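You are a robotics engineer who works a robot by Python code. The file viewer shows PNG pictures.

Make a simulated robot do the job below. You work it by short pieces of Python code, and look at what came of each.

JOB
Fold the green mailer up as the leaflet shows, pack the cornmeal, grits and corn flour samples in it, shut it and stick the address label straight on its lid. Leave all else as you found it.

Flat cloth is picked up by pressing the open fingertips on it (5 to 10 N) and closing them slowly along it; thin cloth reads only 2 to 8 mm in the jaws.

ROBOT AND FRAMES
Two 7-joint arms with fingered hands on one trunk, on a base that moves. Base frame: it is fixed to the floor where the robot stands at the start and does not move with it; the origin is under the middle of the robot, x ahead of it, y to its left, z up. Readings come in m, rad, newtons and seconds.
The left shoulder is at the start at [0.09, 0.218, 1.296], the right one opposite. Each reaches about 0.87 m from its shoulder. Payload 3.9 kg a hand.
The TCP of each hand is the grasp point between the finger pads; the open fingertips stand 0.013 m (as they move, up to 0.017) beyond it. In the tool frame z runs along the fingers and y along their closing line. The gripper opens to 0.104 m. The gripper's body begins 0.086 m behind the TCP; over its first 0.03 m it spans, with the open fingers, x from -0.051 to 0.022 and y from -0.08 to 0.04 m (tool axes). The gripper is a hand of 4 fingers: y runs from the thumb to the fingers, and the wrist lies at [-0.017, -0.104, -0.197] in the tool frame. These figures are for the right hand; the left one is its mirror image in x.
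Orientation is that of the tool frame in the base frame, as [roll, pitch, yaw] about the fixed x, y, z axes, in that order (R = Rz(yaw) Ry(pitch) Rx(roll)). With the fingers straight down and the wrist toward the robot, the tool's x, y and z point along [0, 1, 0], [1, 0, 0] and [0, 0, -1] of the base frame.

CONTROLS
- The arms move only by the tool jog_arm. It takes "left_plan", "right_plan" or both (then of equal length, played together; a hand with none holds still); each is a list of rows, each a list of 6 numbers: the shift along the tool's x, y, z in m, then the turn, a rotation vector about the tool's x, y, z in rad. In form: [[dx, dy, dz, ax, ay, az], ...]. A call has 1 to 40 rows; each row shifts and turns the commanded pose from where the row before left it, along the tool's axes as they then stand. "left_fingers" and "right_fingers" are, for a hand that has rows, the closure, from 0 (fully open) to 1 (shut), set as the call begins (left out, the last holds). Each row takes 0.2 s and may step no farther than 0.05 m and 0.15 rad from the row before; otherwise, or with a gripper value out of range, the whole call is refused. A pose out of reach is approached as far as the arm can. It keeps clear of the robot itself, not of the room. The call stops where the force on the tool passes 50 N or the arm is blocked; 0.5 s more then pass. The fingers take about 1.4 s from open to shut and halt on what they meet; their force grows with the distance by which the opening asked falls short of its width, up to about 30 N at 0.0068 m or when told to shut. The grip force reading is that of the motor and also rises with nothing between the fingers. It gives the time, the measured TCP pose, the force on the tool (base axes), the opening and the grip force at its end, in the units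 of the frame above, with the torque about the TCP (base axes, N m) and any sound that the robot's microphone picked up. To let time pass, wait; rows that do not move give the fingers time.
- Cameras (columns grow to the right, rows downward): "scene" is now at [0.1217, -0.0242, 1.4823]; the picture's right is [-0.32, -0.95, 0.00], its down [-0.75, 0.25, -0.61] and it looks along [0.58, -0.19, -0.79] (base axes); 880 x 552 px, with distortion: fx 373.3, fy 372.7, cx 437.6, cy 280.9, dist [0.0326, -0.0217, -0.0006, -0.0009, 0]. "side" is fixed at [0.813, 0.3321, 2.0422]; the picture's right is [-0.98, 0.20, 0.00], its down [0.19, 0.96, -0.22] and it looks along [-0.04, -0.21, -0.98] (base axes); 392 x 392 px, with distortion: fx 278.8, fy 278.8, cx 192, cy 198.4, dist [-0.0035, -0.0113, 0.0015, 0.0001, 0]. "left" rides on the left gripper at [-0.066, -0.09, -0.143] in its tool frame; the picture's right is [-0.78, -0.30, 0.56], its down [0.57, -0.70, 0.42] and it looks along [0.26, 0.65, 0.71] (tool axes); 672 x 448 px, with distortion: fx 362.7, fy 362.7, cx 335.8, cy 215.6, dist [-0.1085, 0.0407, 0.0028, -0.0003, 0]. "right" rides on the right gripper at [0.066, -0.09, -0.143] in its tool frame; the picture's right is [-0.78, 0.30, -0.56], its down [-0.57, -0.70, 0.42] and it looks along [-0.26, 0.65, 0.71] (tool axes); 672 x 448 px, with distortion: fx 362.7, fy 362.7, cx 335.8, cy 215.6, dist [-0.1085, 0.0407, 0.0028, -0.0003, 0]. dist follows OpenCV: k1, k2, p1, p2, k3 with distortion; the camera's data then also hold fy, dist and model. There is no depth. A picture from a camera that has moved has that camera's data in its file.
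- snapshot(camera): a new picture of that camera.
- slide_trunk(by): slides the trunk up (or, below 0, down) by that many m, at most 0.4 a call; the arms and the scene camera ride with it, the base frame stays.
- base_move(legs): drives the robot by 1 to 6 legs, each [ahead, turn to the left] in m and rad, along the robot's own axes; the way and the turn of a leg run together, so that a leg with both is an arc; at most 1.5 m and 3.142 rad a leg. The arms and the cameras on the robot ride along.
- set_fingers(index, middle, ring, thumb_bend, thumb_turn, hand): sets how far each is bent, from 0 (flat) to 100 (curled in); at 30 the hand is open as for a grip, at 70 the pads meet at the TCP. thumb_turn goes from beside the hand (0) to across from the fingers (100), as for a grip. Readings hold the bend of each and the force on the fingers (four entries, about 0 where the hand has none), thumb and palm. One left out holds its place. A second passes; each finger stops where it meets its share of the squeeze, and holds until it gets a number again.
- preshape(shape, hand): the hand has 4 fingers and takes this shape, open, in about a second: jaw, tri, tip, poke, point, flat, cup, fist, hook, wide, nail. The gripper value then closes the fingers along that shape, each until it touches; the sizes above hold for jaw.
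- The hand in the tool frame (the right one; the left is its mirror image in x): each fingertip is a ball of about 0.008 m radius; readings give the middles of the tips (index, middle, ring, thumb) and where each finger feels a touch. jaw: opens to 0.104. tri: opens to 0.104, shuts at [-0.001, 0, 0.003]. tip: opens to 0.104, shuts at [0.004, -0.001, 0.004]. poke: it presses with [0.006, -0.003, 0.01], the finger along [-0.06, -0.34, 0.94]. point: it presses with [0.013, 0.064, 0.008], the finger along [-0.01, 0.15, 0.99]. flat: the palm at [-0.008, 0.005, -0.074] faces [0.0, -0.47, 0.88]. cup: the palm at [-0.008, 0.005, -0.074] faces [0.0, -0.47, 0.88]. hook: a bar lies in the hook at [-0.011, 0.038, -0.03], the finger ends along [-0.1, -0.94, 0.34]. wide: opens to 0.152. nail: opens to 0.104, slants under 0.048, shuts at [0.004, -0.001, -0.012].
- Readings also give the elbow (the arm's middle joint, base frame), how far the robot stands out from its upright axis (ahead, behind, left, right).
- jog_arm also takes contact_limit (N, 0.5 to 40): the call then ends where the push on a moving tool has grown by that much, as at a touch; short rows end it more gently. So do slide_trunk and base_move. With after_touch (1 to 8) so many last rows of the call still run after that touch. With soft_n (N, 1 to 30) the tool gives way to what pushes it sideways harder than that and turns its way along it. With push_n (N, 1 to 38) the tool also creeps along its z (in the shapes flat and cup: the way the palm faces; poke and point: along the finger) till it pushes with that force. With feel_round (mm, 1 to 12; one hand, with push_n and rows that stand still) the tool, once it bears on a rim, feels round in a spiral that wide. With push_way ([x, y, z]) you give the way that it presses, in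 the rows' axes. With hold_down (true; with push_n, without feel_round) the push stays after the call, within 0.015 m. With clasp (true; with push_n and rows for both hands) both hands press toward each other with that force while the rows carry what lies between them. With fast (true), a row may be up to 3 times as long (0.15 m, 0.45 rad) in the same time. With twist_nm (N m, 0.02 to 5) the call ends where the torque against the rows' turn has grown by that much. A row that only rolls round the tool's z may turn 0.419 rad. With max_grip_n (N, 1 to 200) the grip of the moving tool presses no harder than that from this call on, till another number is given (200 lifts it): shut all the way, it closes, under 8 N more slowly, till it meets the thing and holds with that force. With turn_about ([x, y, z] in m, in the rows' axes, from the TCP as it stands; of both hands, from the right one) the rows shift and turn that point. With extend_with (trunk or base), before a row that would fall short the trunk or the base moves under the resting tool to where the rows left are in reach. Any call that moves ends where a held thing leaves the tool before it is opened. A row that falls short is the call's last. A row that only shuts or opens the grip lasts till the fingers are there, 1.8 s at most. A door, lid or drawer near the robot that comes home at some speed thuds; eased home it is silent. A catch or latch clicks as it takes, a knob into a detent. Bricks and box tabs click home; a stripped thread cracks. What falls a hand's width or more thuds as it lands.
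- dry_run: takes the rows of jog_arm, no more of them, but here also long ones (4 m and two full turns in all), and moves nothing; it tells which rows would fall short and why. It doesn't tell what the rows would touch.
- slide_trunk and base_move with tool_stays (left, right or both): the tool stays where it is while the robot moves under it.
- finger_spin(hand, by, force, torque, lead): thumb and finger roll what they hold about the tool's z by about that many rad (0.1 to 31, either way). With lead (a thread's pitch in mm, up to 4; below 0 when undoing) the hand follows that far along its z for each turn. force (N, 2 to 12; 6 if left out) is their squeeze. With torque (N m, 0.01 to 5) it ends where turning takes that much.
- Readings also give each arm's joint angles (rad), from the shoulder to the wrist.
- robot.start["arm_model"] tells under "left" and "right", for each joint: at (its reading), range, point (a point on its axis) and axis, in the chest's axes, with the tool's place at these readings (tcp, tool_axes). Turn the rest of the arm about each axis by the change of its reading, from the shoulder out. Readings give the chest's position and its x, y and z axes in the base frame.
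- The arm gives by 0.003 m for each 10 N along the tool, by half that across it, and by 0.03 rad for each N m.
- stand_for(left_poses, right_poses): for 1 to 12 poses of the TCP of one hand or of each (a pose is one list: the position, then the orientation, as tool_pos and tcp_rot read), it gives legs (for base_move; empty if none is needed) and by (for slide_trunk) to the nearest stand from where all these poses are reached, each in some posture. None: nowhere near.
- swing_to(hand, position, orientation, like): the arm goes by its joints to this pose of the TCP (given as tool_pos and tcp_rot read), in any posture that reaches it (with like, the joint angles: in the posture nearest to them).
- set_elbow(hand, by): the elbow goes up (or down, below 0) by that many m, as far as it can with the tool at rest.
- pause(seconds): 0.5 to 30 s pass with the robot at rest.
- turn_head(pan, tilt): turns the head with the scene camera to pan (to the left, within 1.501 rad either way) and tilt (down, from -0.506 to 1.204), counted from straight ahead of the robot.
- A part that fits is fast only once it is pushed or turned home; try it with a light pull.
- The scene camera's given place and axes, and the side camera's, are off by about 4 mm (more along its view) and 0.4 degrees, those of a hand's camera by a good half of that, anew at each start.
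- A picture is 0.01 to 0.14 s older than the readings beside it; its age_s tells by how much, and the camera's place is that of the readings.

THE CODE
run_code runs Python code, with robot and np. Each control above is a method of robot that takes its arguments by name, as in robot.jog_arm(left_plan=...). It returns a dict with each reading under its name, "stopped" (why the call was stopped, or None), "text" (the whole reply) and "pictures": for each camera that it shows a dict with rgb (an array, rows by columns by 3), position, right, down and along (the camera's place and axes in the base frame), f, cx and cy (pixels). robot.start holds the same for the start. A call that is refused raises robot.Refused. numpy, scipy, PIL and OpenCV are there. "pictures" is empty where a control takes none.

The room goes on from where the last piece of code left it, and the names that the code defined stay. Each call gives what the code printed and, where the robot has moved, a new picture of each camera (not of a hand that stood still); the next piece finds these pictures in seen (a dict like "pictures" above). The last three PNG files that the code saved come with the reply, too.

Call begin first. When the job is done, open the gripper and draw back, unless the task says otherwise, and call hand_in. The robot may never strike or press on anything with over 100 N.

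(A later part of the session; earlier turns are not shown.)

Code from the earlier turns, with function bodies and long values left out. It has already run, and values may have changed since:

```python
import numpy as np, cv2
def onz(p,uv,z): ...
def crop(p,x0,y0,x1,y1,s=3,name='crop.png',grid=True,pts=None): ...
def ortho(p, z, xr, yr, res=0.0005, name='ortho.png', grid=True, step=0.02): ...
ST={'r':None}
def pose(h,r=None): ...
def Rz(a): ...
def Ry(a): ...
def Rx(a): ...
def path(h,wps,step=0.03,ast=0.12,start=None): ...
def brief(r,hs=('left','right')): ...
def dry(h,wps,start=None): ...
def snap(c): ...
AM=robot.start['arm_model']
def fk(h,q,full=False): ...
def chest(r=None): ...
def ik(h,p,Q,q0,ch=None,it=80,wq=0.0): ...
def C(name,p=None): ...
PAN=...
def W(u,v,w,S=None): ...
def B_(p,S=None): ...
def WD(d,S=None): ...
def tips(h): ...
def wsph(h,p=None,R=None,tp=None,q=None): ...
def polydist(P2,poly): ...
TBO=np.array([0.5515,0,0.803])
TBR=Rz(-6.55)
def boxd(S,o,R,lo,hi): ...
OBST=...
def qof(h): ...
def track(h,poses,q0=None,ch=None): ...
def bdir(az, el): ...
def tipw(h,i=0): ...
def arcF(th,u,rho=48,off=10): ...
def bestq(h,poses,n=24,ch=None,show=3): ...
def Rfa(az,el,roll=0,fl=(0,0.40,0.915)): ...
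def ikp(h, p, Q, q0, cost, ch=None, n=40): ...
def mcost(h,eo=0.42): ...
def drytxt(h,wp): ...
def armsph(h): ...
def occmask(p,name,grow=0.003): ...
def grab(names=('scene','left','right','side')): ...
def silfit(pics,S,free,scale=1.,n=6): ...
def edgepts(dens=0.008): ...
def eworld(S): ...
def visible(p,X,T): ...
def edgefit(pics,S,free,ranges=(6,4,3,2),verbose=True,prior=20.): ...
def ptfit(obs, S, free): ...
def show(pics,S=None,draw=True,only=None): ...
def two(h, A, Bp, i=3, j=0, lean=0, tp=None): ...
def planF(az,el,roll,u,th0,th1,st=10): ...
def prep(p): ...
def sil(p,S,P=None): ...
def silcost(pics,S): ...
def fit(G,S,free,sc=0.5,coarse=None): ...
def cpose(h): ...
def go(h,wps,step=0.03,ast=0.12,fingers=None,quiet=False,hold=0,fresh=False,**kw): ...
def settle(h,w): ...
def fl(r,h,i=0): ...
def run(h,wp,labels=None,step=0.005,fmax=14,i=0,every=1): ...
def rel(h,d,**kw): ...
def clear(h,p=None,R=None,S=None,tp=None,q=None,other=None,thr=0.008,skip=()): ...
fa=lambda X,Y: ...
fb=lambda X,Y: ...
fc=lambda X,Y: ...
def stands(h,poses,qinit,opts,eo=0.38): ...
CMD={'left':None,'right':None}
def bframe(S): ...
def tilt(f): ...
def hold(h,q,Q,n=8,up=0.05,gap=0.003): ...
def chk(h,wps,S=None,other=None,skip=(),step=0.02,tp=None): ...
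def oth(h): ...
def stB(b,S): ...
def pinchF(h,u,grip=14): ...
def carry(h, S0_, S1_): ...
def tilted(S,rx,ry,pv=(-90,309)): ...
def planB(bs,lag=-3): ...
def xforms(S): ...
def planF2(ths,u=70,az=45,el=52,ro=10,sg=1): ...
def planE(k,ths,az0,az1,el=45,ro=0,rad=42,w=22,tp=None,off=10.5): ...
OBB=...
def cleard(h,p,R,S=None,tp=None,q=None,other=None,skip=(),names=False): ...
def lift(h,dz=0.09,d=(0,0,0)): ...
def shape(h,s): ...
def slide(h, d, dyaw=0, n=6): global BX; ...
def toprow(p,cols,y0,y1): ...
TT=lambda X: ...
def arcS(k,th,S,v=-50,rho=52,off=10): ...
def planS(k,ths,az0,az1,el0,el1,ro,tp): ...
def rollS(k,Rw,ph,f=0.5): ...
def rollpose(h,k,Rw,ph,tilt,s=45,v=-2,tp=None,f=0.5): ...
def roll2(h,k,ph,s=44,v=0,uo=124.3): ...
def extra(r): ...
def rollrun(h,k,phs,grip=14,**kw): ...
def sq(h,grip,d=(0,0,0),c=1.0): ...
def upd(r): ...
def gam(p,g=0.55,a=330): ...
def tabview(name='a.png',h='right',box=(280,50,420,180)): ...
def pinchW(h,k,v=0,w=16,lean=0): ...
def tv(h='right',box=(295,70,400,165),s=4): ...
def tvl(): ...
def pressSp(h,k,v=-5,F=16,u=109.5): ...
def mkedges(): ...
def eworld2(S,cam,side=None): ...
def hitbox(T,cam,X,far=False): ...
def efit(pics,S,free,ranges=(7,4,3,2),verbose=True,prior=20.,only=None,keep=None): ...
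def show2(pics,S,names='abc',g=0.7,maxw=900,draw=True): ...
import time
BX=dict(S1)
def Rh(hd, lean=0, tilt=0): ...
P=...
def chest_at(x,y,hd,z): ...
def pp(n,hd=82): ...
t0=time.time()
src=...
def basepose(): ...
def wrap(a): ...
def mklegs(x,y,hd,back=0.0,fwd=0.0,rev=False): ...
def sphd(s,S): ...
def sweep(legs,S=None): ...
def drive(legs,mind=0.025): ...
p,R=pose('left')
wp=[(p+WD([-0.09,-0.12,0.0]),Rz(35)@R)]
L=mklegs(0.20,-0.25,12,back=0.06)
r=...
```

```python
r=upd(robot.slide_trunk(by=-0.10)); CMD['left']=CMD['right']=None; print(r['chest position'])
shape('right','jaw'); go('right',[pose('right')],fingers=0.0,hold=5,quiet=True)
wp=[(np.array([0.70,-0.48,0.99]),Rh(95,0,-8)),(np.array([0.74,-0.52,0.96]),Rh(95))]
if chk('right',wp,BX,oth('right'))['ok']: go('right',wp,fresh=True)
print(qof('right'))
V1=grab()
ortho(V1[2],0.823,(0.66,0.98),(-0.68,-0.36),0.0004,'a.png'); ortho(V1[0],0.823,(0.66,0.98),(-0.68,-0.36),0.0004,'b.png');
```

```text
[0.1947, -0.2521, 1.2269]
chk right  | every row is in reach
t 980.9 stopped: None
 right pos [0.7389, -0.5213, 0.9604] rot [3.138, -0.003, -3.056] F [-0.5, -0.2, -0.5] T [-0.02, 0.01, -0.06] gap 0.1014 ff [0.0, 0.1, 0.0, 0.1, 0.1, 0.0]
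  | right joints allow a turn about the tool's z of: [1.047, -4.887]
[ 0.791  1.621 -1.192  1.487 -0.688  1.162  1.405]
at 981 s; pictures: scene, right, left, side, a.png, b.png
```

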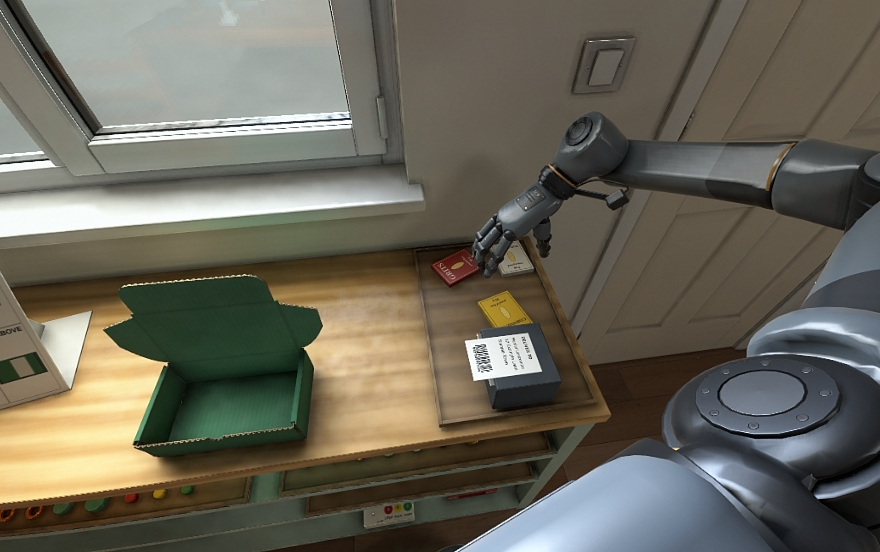

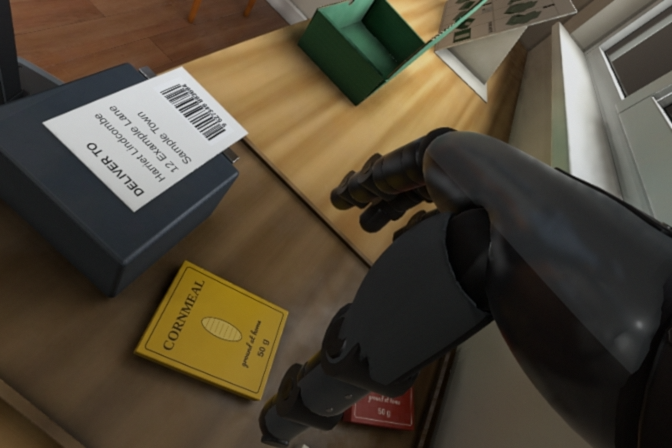

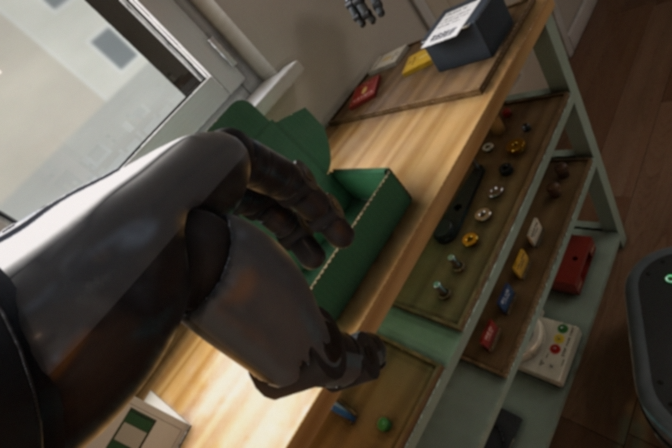

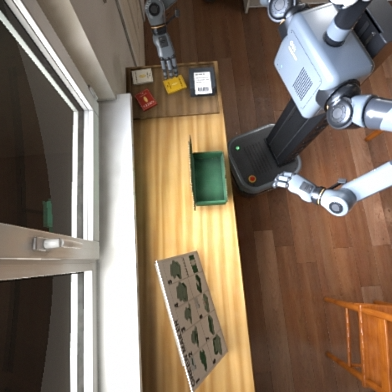

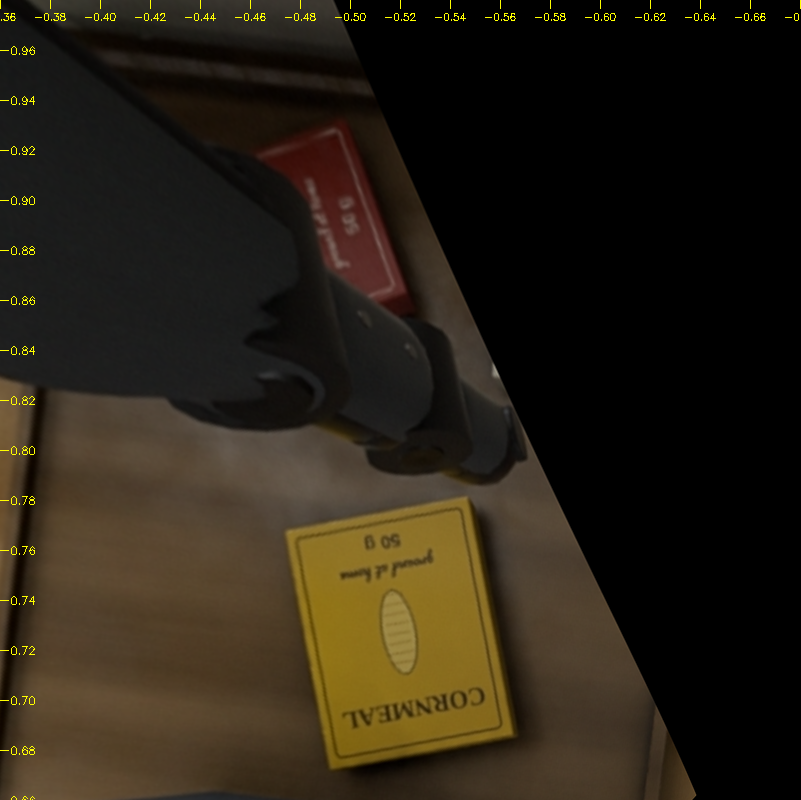

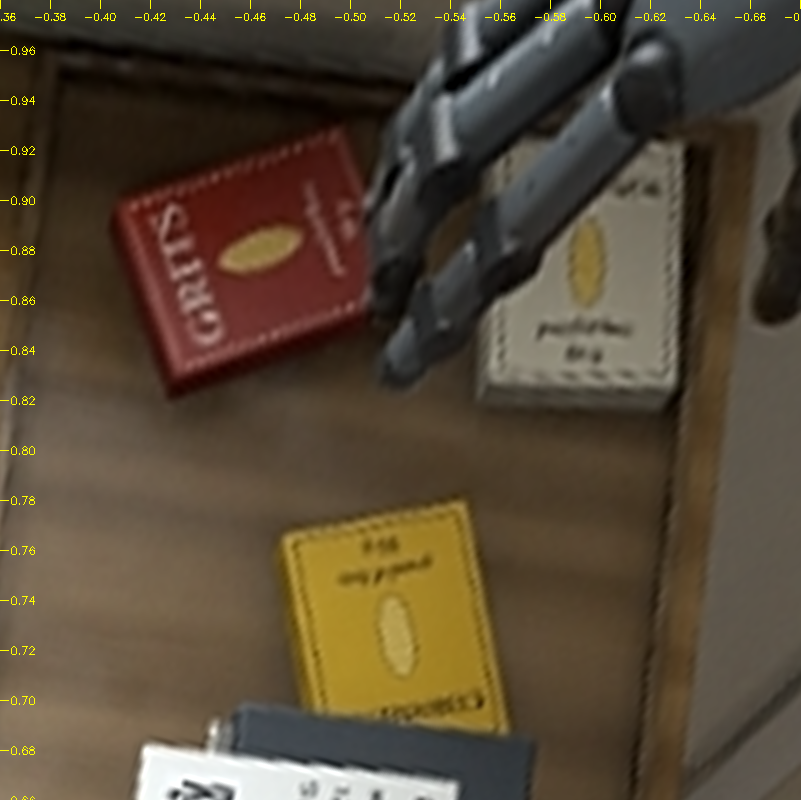

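```python
def pick_down(c,hd,cl=0.12,off=0.003):
    h='right'; R=Rh(hd); p=np.array([c[0],c[1],0.8215])+R[:,0]*off
    go(h,[cpose(h)],fingers=cl,hold=4,quiet=True)
    ob=OBST.pop('smp',None)
    m=chk(h,[(p+[0,0,0.10],R),(p+[0,0,0.025],R)],BX,oth(h))
    if ob: OBST['smp']=ob
    if not m['ok']: return None
    go(h,[(p+[0,0,0.10],R),(p+[0,0,0.022],R)],quiet=True,fresh=True); settle(h,(p+[0,0,0.02],R))
    print('tips',[tipw(h,i).round(4).tolist() for i in range(4)])
    r=go(h,[(p+[0,0,-0.006],R)],step=0.002,contact_limit=2,quiet=True); print(r['stopped'],pose(h)[0],r['right_wrist_force'],r['right_finger forces'],[round(tipw(h,i)[2],4) for i in range(4)])
    return p,R
pk=pick_down((0.7265,-0.5186),99.5)
```

```text
chk right tray/idxT:19 | every row is in reach
tips [[0.7017, -0.4676, 0.8383], [0.7249, -0.4626, 0.8382], [0.7475, -0.4589, 0.8413], [0.7314, -0.5722, 0.8409]]
stopped in row 12 (right hand): the force on the tool changed by as much as was asked; the commanded pose now lies on the row's line, as far along as the tool got [ 0.7237 -0.5185  0.8206] [-1.2, 0.2, -0.1] [0.0, 0.5, 0.0, 0.0, 0.0, 0.1] [np.float64(0.8168), np.float64(0.8167), np.float64(0.8198), np.float64(0.8194)]
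at 987 s; pictures: scene, right, side
```

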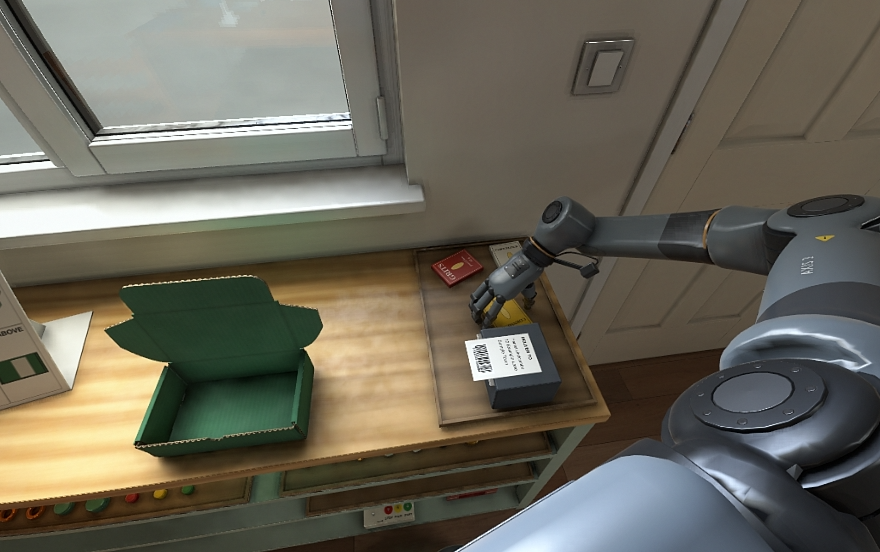

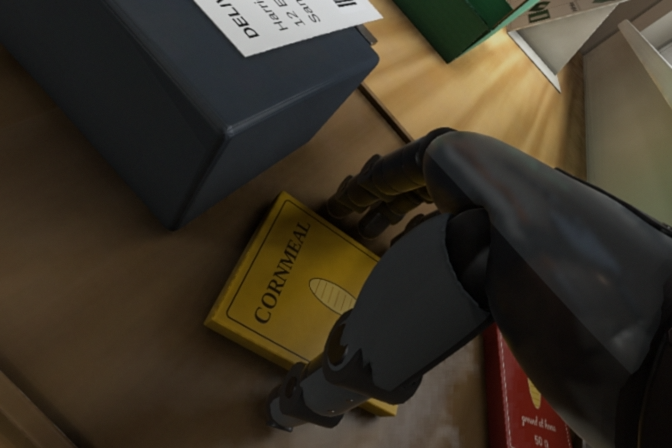

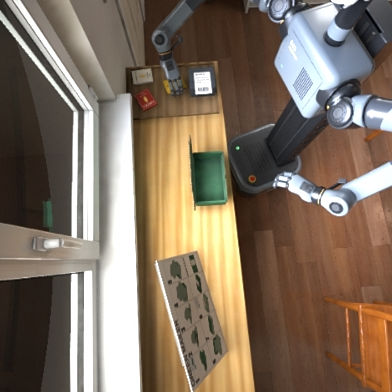

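```python
def pick_grip(tilt=-1.4,dz=-0.0003,grip=8):
    h='right'; p,R=pose(h); R=R@Rx(tilt)
    go(h,[(p+[0,0,dz],R)],fresh=True,quiet=True)
    r=go(h,[(p+[0,0,dz],R)],fingers=0.6,max_grip_n=grip,hold=8,quiet=True); print(r['right_finger_gap'],r['right_finger forces'],r['right_wrist_force'],[round(float(tipw(h,i)[2]),4) for i in range(4)],r.get('right_touch'))
    z0=pose(h)[0][2]
    r=go(h,[(p+[0,0,0.03],R)],step=0.005,quiet=True,hold=3); print(r['stopped'],r['right_finger_gap'],r['right_finger forces'],r['right_mean force'])
    return z0
z0=pick_grip()
```

```text
0.0701 [3.2, 2.6, 1.3, 0.0, 9.9, 0.0] [0.1, -1.4, 2.4] [0.8158, 0.8161, 0.82, 0.8159] [[0.0112, 0.0366, 0.0034], [-0.0114, 0.0368, 0.0036], [-0.033, 0.0371, 0.0006], [0.0012, -0.0413, 0.005]]
None 0.0701 [3.3, 2.7, 1.5, 0.0, 7.6, 0.0] [-0.35, -0.31, -0.66]
at 992 s; pictures: scene, right, side
```

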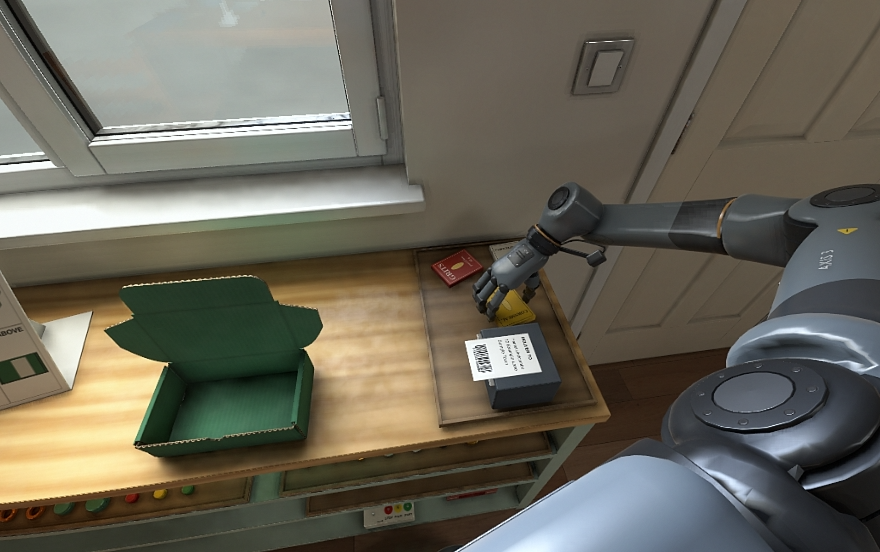

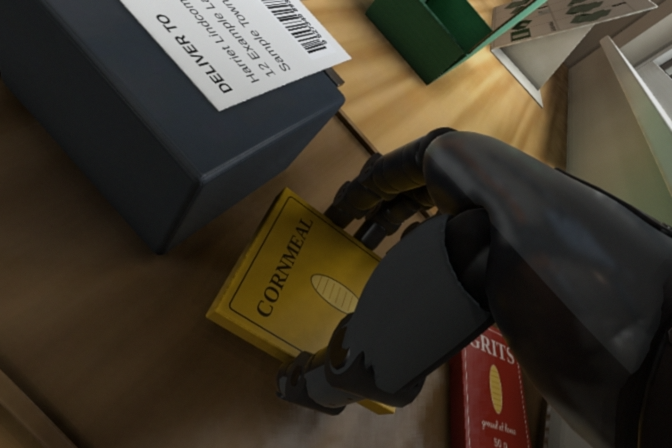

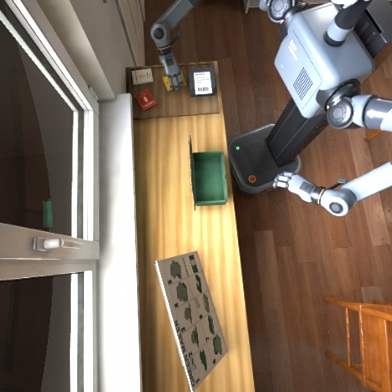

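```python
def tobox():
    h='right'; p,R=cpose(h); Rb=Rh(BX['yaw']+90)@Rx(-1.4)
    wp=[(np.r_[p[:2],0.95],R),(W(230,-15,145),Rb),(W(0,-5,125),Rb)]
    ob=OBST.pop('smp',None); m=chk(h,wp+[(W(0,7,100),Rb),(W(0,7,16),Rb)],BX,oth(h))
    if ob: OBST['smp']=ob
    if not m['ok']: return None
    r=go(h,wp,step=0.02,ast=0.08); print(qof(h)); return r
r=tobox()
if r:
    upd(robot.turn_head(pan=0.2,tilt=0.9))
    G=grab(); S=efit(G,BX,['x','y','yaw'],ranges=(5,3,2)); show2(G,S)
```

```text
chk right base/thT:2 lid/fore:-20 WR/fore:-23 T/fore:-19 table/thT:5 | every row is in reach
t 999.5 stopped: None
 right pos [0.657, -0.004, 0.9279] rot [3.111, -0.003, 3.009] F [0.7, 0.4, -0.2] T [0.03, -0.06, -0.01] gap 0.0701 ff [3.6, 2.8, 1.3, 0.0, 7.6, 0.0]
  | right_touch: [[0.0104, 0.0384, 0.0045], [-0.0112, 0.0385, 0.0046], [-0.0337, 0.0379, 0.002], [-0.0009, -0.0364, 0.0032]]
  | right joints allow a turn about the tool's z of: [0.0, -1.571]
[ 1.332  0.518 -1.414  1.391 -1.581  0.686  2.967]
x=0.6663(0.2) y=-0.0044(0.2) yaw=-8.1(0.1) | n [206, 66, 11, 129] med 0.36
at 1001 s; pictures: scene, right, side, a.png, b.png, c.png
```

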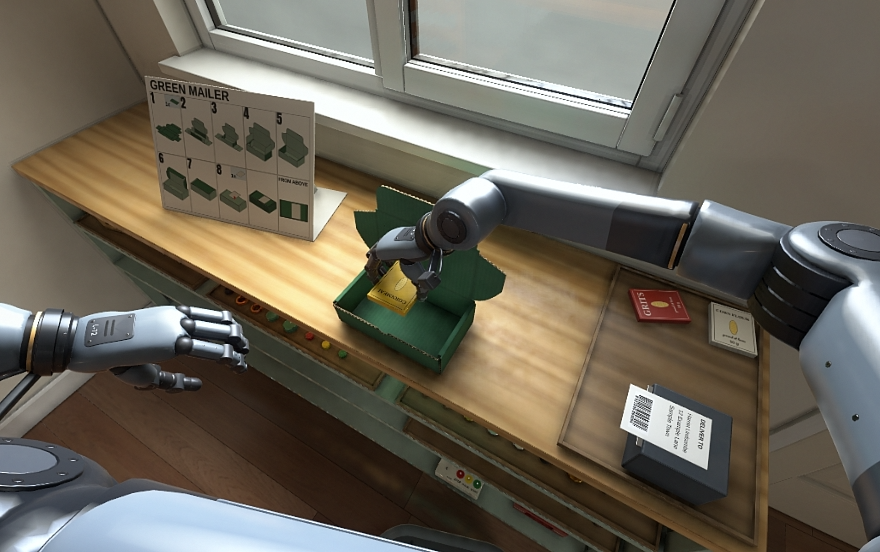

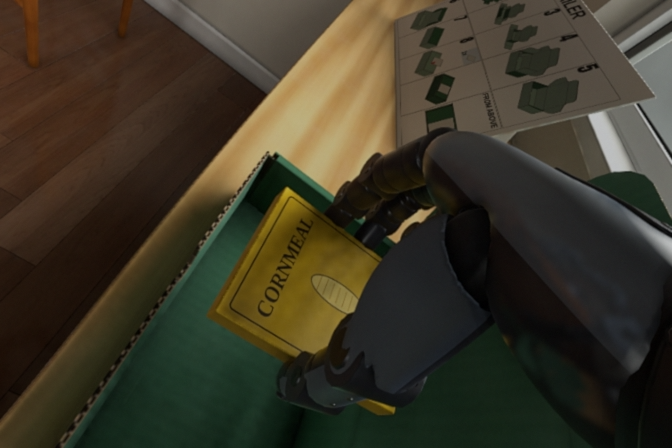

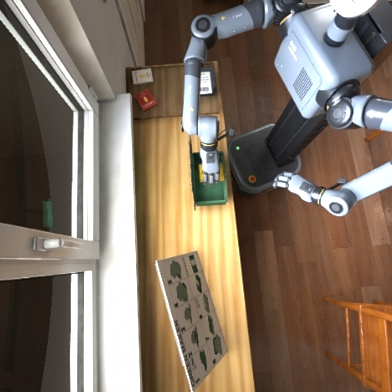

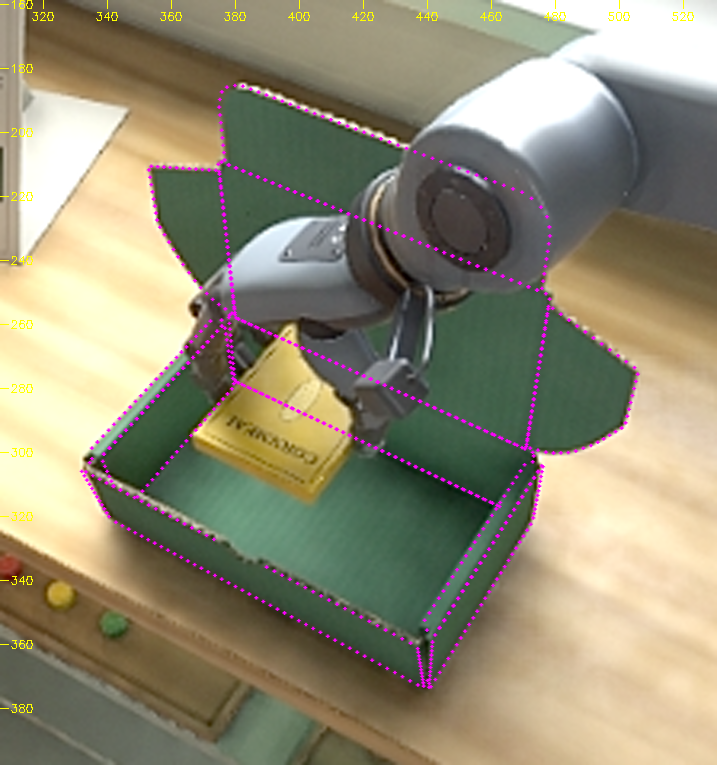

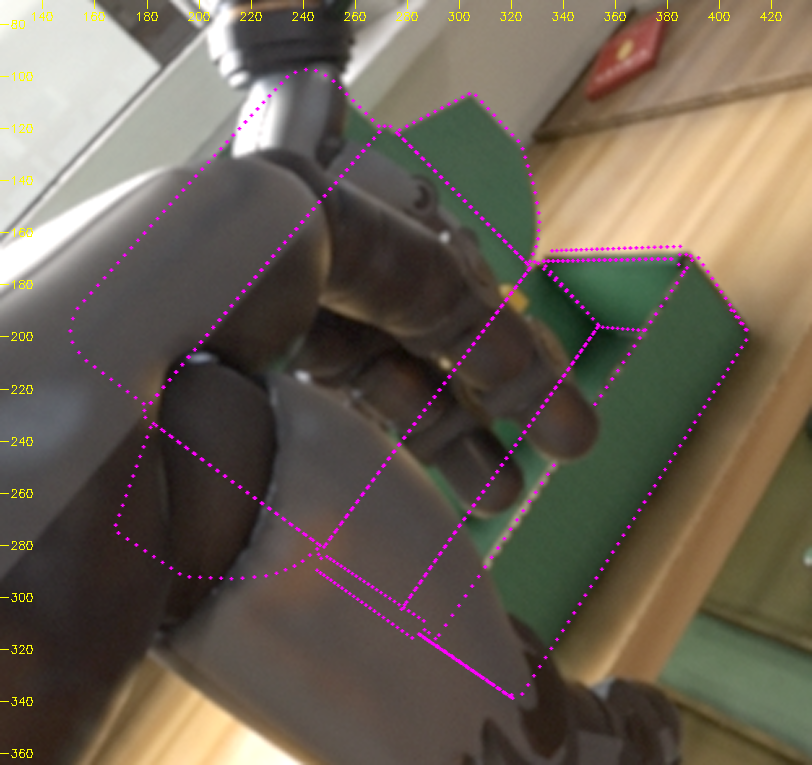

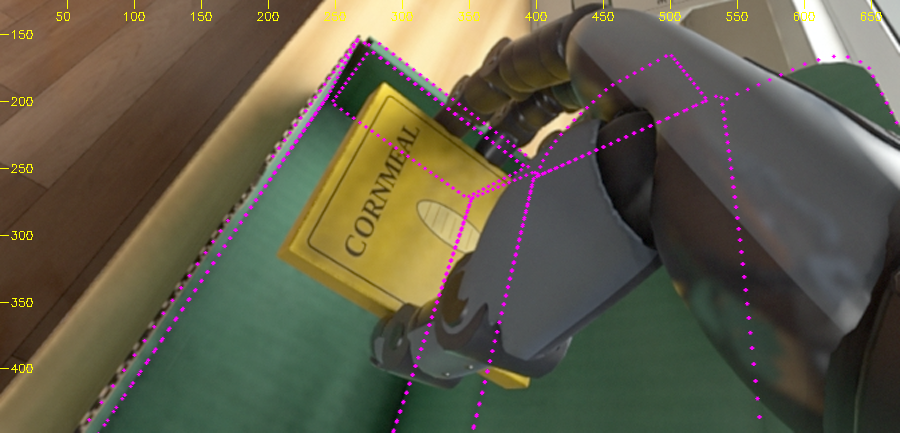

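```python
BX.update(x=S['x'],y=S['y'],yaw=S['yaw'])
h='right'; Rb=cpose(h)[1]; print(ST['r']['right_elbow'],B_(ST['r']['right_elbow']))
p0,a0=basepose(); lo,hi=np.array(AM[h]['range']).T; print(lo,hi)
def cl(q,w,ch):
    s,N=wsph(h,*w); c,Cc=ch; o=fk(h,q,True); pts=o[2]@Cc.T+c; ax=Cc@o[3][4]; w0=pts[4]+ax*((pts[5]-pts[4])@ax)
    ex=np.array([np.r_[pts[3]+(w0-pts[3])*t,0.055-0.012*t] for t in np.linspace(0,1,12)])
    d=sphd(np.vstack([ex,s[np.isin(N,['wrist','flange','palm'])]]),BX); return min(d[k] for k in ('lid','T','WR')),B_(pts[3]).round(0),B_(w0).round(0)
for back,turn,z in [(0,0,1.227),(0.1,0,1.227),(0.16,0,1.227),(0,-20,1.227),(0.06,-20,1.227),(0.1,0,1.3)]:
    pp_=p0-back*np.array([np.cos(a0),np.sin(a0)]); ch=chest_at(*pp_,np.degrees(a0)+turn,z); w=(W(0,7,16),Rb)
    q,e=ik(h,*w,qof(h),ch)
    if e>1e-3: print(back,turn,'no',e); continue
    q2=ikp(h,*w,q,mcost(h,0.2),ch,n=15)
    print(back,turn,z,cl(q,w,ch),q2.round(2),cl(q2,w,ch))
```

```text
[0.6087, -0.4461, 1.1925] [445.3751   5.0576 389.2   ]
[-1.1519 -0.4014 -2.5656  0.0349 -2.8623 -2.0071 -3.002 ] [2.9671 2.5656 2.5656 2.5133 2.8623 2.0071 3.002 ]
0 0 1.227 (np.float64(-0.02278298336883469), array([429., -20., 324.]), array([129.,  80., 195.])) [ 1.51  0.33 -2.06  1.19 -0.65  0.21  2.37] (np.float64(-0.025676292055390855), array([390., -10., 407.]), array([143.,  68., 183.]))
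0.1 0 1.227 (np.float64(-0.019769738180201737), array([ 384., -154.,  310.]), array([150.,  57., 178.])) [ 1.31  0.11 -1.85  0.54 -0.56  0.58  2.04] (np.float64(-0.01571360648845599), array([ 384., -140.,  339.]), array([152.,  52., 176.]))
0.16 0 no 0.029383894531190242
0 -20 1.227 (np.float64(-0.023832160298066018), array([ 401., -127.,  306.]), array([146.,  63., 181.])) [ 1.34 -0.19 -1.75  0.6  -0.9   0.58  2.21] (np.float64(-0.02219031832911241), array([ 398., -116.,  332.]), array([148.,  60., 179.]))
0.06 -20 no 0.06419860034949369
0.1 0 no 0.023509558540097134
at 1001 s; pictures: none, as the robot has not moved
```

```python
def flipq(h,q):
    q=np.array(q); out=[]
    for a in (np.pi,-np.pi):
        for b in (np.pi,-np.pi):
            out.append(q+[0,0,0,0,a,-2*q[5],b])
    lo,hi=np.array(AM[h]['range']).T
    return max(out,key=lambda q:np.minimum(q-lo,hi-q).min())
def swingchk(h,q1,S=None,q0=None):
    q0=qof(h) if q0 is None else q0; c,Cc=chest(); m={}; dev=[]
    for t in np.linspace(0,1,25):
        q=q0+(q1-q0)*t; a,A=fk(h,q); p=c+Cc@a; R=Cc@A; dev.append(np.r_[p,R[2,2]])
        for k,(d,n) in cleard(h,p,R,S or BX,q=q,other=oth(h),names=True).items():
            if d<m.get(k,(9,))[0]: m[k]=(d,n)
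    dev=np.array(dev); print('swing',{k:(round(v[0]*1000),str(v[1])) for k,v in m.items() if v[0]<0.06},dev.min(0).round(3),dev.max(0).round(3)); return min(v[0] for v in m.values())
w=(W(0,7,16),Rb); q,e=ik(h,*w,flipq(h,qof(h))); print(q.round(2),e,cl(q,w,chest()))
wp=[(W(0,-25,150),Rb),(W(270,-50,200),Rb)]
m=chk(h,wp,BX,oth(h))
if m['ok'] and min(m[k][0] for k in ('lid','T','WR'))>0.005:
    go(h,wp,step=0.02)
    q1,e=ik(h,*pose(h),flipq(h,qof(h))); print(qof(h),q1.round(2),e); swingchk(h,q1)
```

```text
[ 1.23  0.43 -1.63  1.52  1.05 -0.5   0.34] 6.775729234166382e-05 (np.float64(0.004380850966518496), array([434.,  -9., 342.]), array([125., -34., 197.]))
chk right  | every row is in reach
t 1004.6 stopped: None
 right pos [0.5751, -0.2651, 1.003] rot [3.115, 0.001, 3.008] F [-0.5, -0.4, -0.2] T [-0.04, 0.02, -0.01] gap 0.0708 ff [3.9, 2.7, 1.3, 0.0, 8.0, 0.1]
  | right_touch: [[0.0114, 0.038, 0.0041], [-0.011, 0.0386, 0.0034], [-0.0334, 0.0382, 0.0024], [-0.0004, -0.0375, 0.0033]]
  | right joints allow a turn about the tool's z of: [0.175, -4.887]
[ 0.469  1.299 -0.55   2.258 -1.571  0.998  2.777] [ 0.06  0.11 -0.27  2.49  0.73 -1.99 -0.43] 0.022491112572798504
swing {} [ 0.559 -0.269  0.987 -1.   ] [ 0.77  -0.142  1.291 -0.197]
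at 1005 s; pictures: scene, right, side
```

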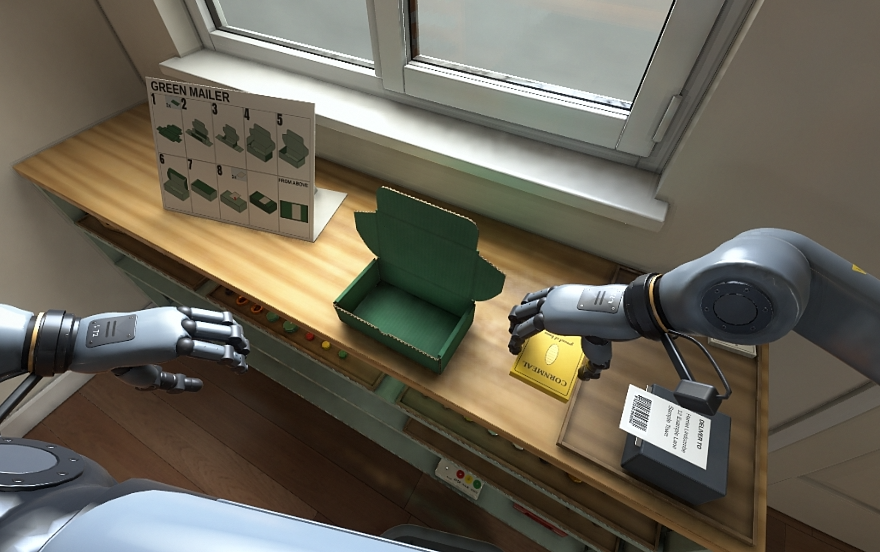

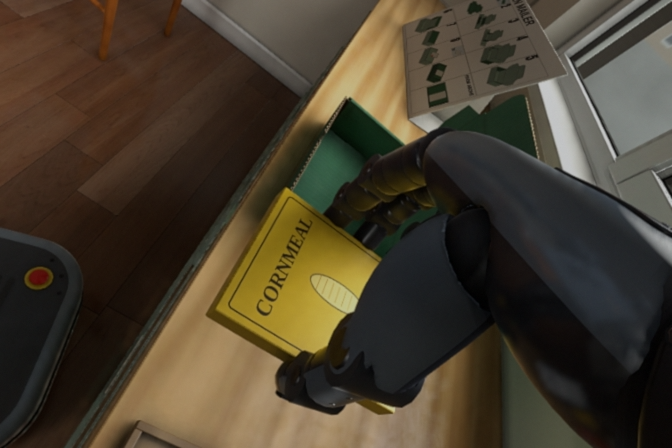

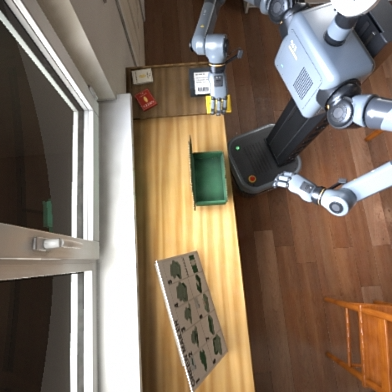

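```python
best=[]
for u,v,w_,hd,tl in [(330,100,220,60,0),(330,100,220,50,-20),(300,60,200,60,-25),(330,130,200,45,-25),(280,0,200,70,-25),(300,100,170,55,-15)]:
    Rr=Rh(hd)@Rx(tl); ps=path(h,[(W(u,v,w_),Rr)],0.03,0.1); t=track(h,ps); q0=t[-1][0]
    q1,e=ik(h,W(u,v,w_),Rr,flipq(h,q0)); print((u,v,w_,hd,tl),q0.round(2),q1.round(2),round(e,4),end=' ')
    swingchk(h,q1,q0=q0)
```

```text
(330, 100, 220, 60, 0) [ 0.51  1.36 -0.48  1.92 -1.51  1.02  2.82] [ 0.5   1.43 -0.5   2.3   1.44 -0.97  0.09] 0.0 swing {} [ 0.707 -0.345  1.023 -1.   ] [ 0.837 -0.24   1.252 -0.552]
(330, 100, 220, 50, -20) [ 0.06  1.48 -0.23  2.08 -1.48  0.49  2.84] [-0.01  1.52 -0.26  2.42  0.98 -0.47  0.42] 0.0 swing {} [ 0.709 -0.345  1.023 -0.94 ] [ 0.764 -0.294  1.151 -0.698]
(300, 60, 200, 60, -25) [-0.02  1.31 -0.25  2.11 -1.37  0.48  2.49] [-0.04  1.44 -0.33  2.46  1.06 -0.37  0.16] 0.0 swing {} [ 0.681 -0.311  1.003 -0.906] [ 0.735 -0.279  1.12  -0.676]
(330, 130, 200, 45, -25) [ 0.07  1.4  -0.29  2.01 -1.61  0.38  2.9 ] [-0.05  1.25 -0.27  2.34  0.78 -0.52  0.39] 0.0 swing {} [ 0.742 -0.355  1.003 -0.906] [ 0.793 -0.306  1.126 -0.655]
(280, 0, 200, 70, -25) [-0.05  1.29 -0.27  2.2  -1.31  0.53  2.36] [-0.18  0.82 -0.1   2.49  1.2  -0.96 -0.32] 0.0348 swing {} [ 0.627 -0.34   0.983 -0.919] [ 0.765 -0.257  1.152 -0.532]
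(300, 100, 170, 55, -15) [ 0.27  1.3  -0.45  1.98 -1.63  0.62  2.82] [ 0.22  1.32 -0.52  2.33  0.99 -0.63  0.25] 0.0 swing {} [ 0.713 -0.316  0.973 -0.966] [ 0.792 -0.253  1.134 -0.648]
at 1005 s; pictures: none, as the robot has not moved
```

```python
for ln,hd in [(-10,0),(-13,0),(-16,0),(-13,4)]:
    Rl=Rh(BX['yaw']+90+hd)@Ry(ln)@Rx(-1.4)
    wp=[(W(200,-30,150),Rl),(W(0,-10,125),Rl),(W(0,6,100),Rl),(W(0,6,18),Rl)]
    print(ln,hd,end=' '); m=chk(h,wp,BX,oth(h)); print({k:round(m[k][0]*1000) for k in ('lid','T','WR','F','R','B')},track(h,path(h,wp))[-1][0].round(2))
```

```text
-10 0 chk right base/idxT:3 lid/fore:-1 WR/fore:2 T/fore:-5 table/idxT:6 | every row is in reach
{'lid': -1, 'T': -5, 'WR': 2, 'F': 46, 'R': 58, 'B': 20} [ 0.91  0.33 -1.11  1.27 -2.18  0.77  2.87]
-13 0 chk right base/idxT:2 lid/fore:8 T/fore:3 table/idxT:5 | every row is in reach
{'lid': 8, 'T': 3, 'WR': 11, 'F': 43, 'R': 58, 'B': 20} [ 0.9   0.33 -1.1   1.31 -2.28  0.78  2.91]
-16 0 chk right base/idxT:2 table/idxT:5 | every row is in reach
{'lid': 17, 'T': 12, 'WR': 20, 'F': 40, 'R': 58, 'B': 21} [ 0.87  0.32 -1.07  1.35 -2.38  0.8   2.93]
-13 4 chk right base/idxT:2 lid/fore:0 WR/fore:3 T/fore:-2 table/idxT:5 | every row is in reach
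{'lid': 0, 'T': -2, 'WR': 3, 'F': 41, 'R': 58, 'B': 23} [ 0.88  0.32 -1.08  1.29 -2.2   0.77  2.76]
at 1005 s; pictures: scene, side
```

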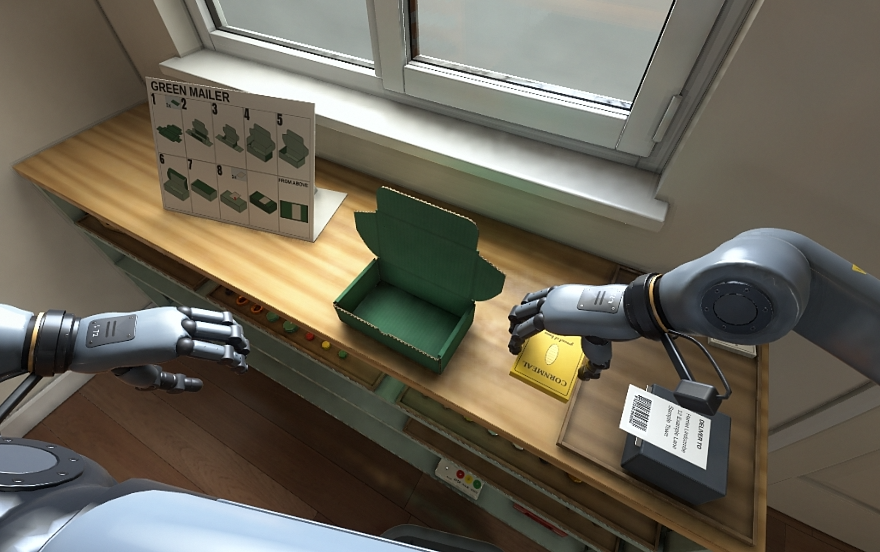

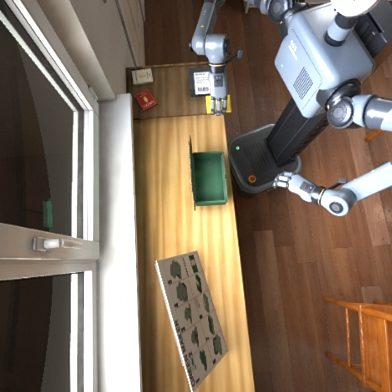

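```python
def boxok(m,d=0.004): return m['ok'] and min(m[k][0] for k in ('lid','T','WR','WL','F','B','R','L','Ri','Li'))>d
def place_down(level,ln=-15,u=0,v=7,tilt=-1.4):
    h='right'; Rl=Rh(BX['yaw']+90)@Ry(ln)@Rx(tilt); w0=1.5+14*level+11.5+12
    wp=[(W(200,-30,150),Rl),(W(u,-10,130),Rl)]
    if B_(pose(h)[0])[0]<150: wp=wp[1:]
    m=chk(h,wp,BX,oth(h))
    if not boxok(m): return None
    go(h,wp,step=0.02,ast=0.08,quiet=True)
    wp=[(W(u,v-3,105),Rl),(W(u,v,w0+15),Rl)]
    m=chk(h,wp,BX,oth(h))
    if not boxok(m): return None
    go(h,wp,step=0.01,quiet=True); settle(h,wp[-1]); print('clear:',clear(h,S=BX,q=qof(h),thr=0.015))
    r=go(h,[(W(u,v,w0-8),Rl)],step=0.002,contact_limit=1.5,quiet=True); print(r['stopped'],B_(pose(h)[0]).round(1),r['right_wrist_force'],r['right_finger forces'])
    return r
r=place_down(0)
```

```text
chk right  | every row is in reach
chk right  | every row is in reach
clear: T/fore:12
stopped in row 12 (right hand): the force on the tool changed by as much as was asked; the commanded pose now lies on the row's line, as far along as the tool got [-3.   7.7 21.1] [-0.3, 0.1, 0.4] [4.1, 2.8, 0.5, 0.1, 7.5, 0.1]
at 1014 s; pictures: scene, right, side
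```

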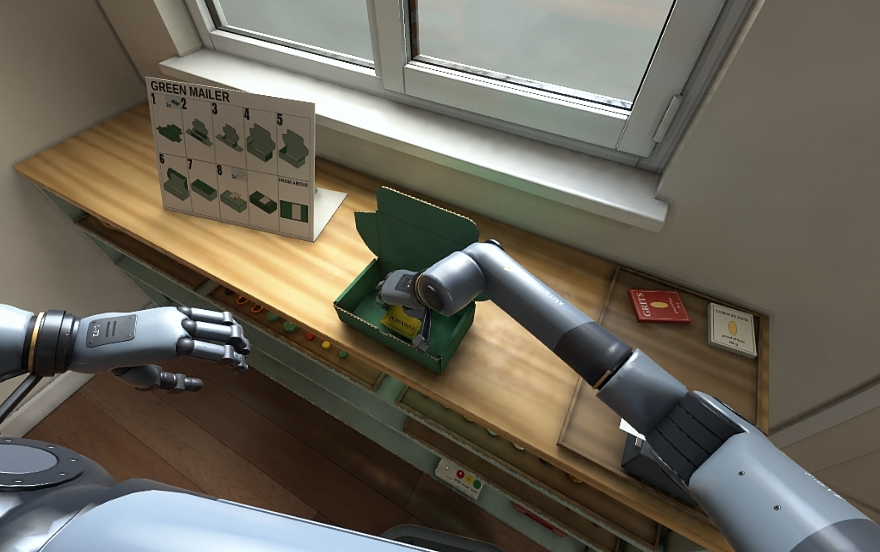

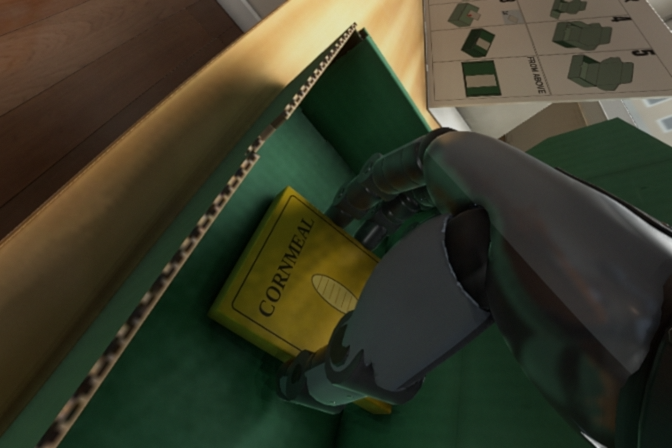

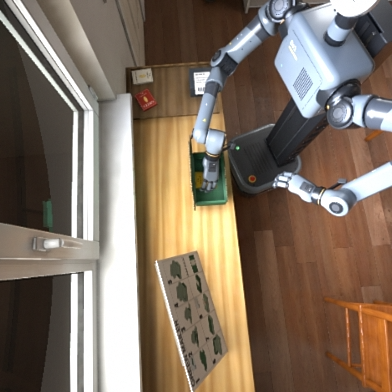

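```python
def place_rel(level,wend=16.0):
    h='right'; p,R=pose(h); b=B_(p)
    r=go(h,[(W(b[0],b[1],wend+14*level),R)],step=0.001,quiet=True,fresh=True,contact_limit=5,hold=2); print(r['stopped'],B_(pose(h)[0]).round(1),r['right_wrist_force'],r['right_finger forces'],B_(tipw(h,0)).round(1))
    r=go(h,[pose(h)],fingers=0.12,hold=6,quiet=True,fresh=True); print(r['right_finger_gap'],r['right_finger forces'],extra(r))
    p,R=pose(h); b=B_(p); wp=[(W(b[0],b[1]-1,b[2]+25),R),(W(b[0],b[1]-12,125),R)]
    if boxok(chk(h,wp,BX,oth(h)),0.002): go(h,wp,step=0.01,quiet=True)
place_rel(0)
```

```text
None [-2.2  8.2 16.6] [-0.1, -0.3, 2.9] [4.5, 3.2, 0.0, 0.1, 7.9, 0.0] [-45.6  -1.4  11.1]
0.0899 [0.0, 0.0, 0.0, 0.0, 0.0, 0.1] []
chk right  | every row is in reach
at 1021 s; pictures: scene, right, side
```

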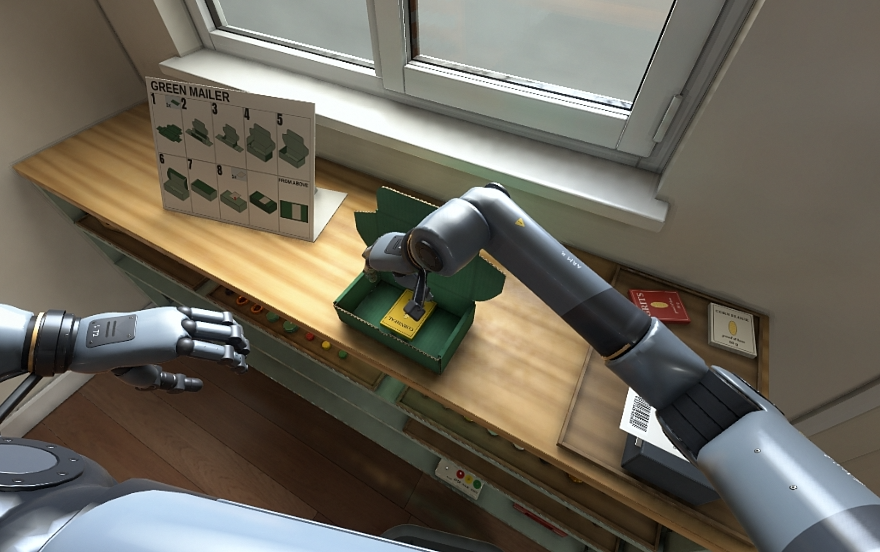

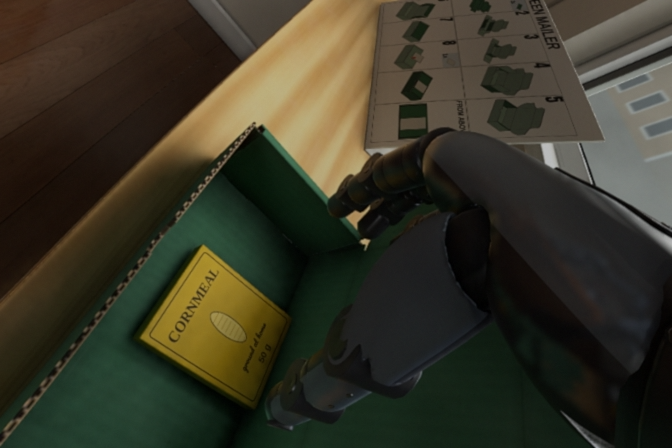

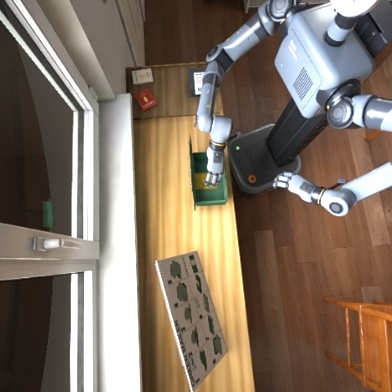

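```python
p=C('right',snap('right'))
print([B_(onz(p,uv,BX['z']+0.0155)).round(0).tolist() for uv in [(203,246),(291,317),(254,404),(139,334)]])
ortho(C('scene',seen['scene']),0.823,(0.78,0.98),(-0.68,-0.36),0.0004,'a.png')
Rl=pose(h)[1]
wp=[(W(200,-30,150),Rl),(np.array([0.76,-0.40,0.97]),Rh(60)),(np.array([0.878,-0.464,0.95]),Rh(19)),(np.array([0.878,-0.464,0.84]),Rh(19))]
m=chk(h,wp,BX,oth(h)); print(dry(h,wp)['text'][:600])
```

```text
[[-36.0, -35.0, 15.0], [-37.0, 60.0, 15.0], [34.0, 59.0, 15.0], [35.0, -37.0, 15.0]]
chk right sill/idxT:7 tray/midT:11 smp/midT:1 | every row is in reach
every row is in reach
right fingertips at the last pose, as now bent (base frame): [[0.924, -0.435, 0.836], [0.933, -0.457, 0.836], [0.939, -0.479, 0.839], [0.827, -0.481, 0.836]]
at 1021 s; pictures: scene, side, a.png
```

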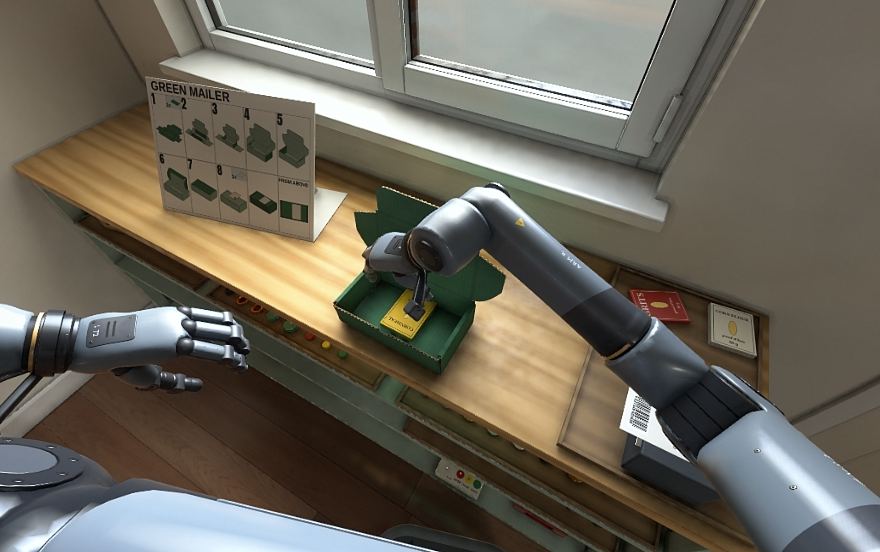

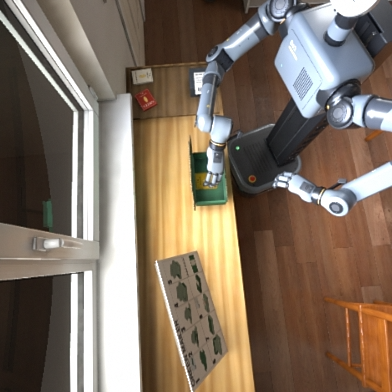

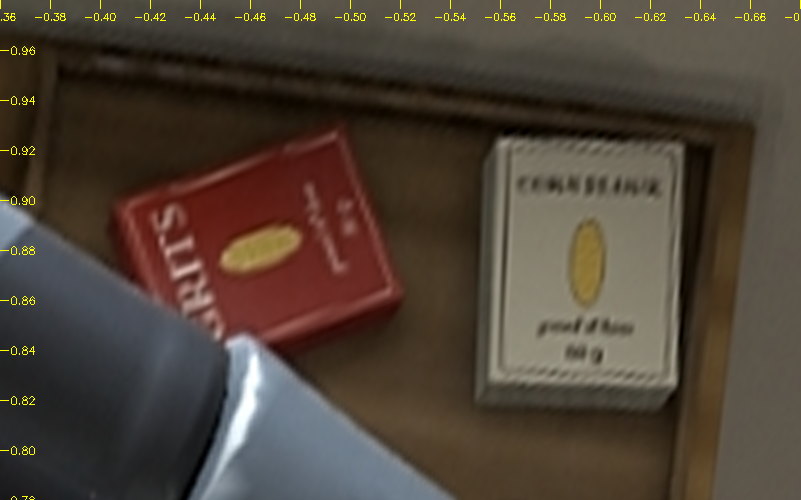

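```python
sc_=C('scene',seen['scene']); sd=C('side',seen['side'])
crop(sc_,600,160,720,260,7,'a.png'); crop(sd,90,50,190,130,9,'b.png'); crop(V1[0],370,150,470,240,8,'c.png')
```

```text
at 1021 s; pictures: a.png, b.png, c.png
```

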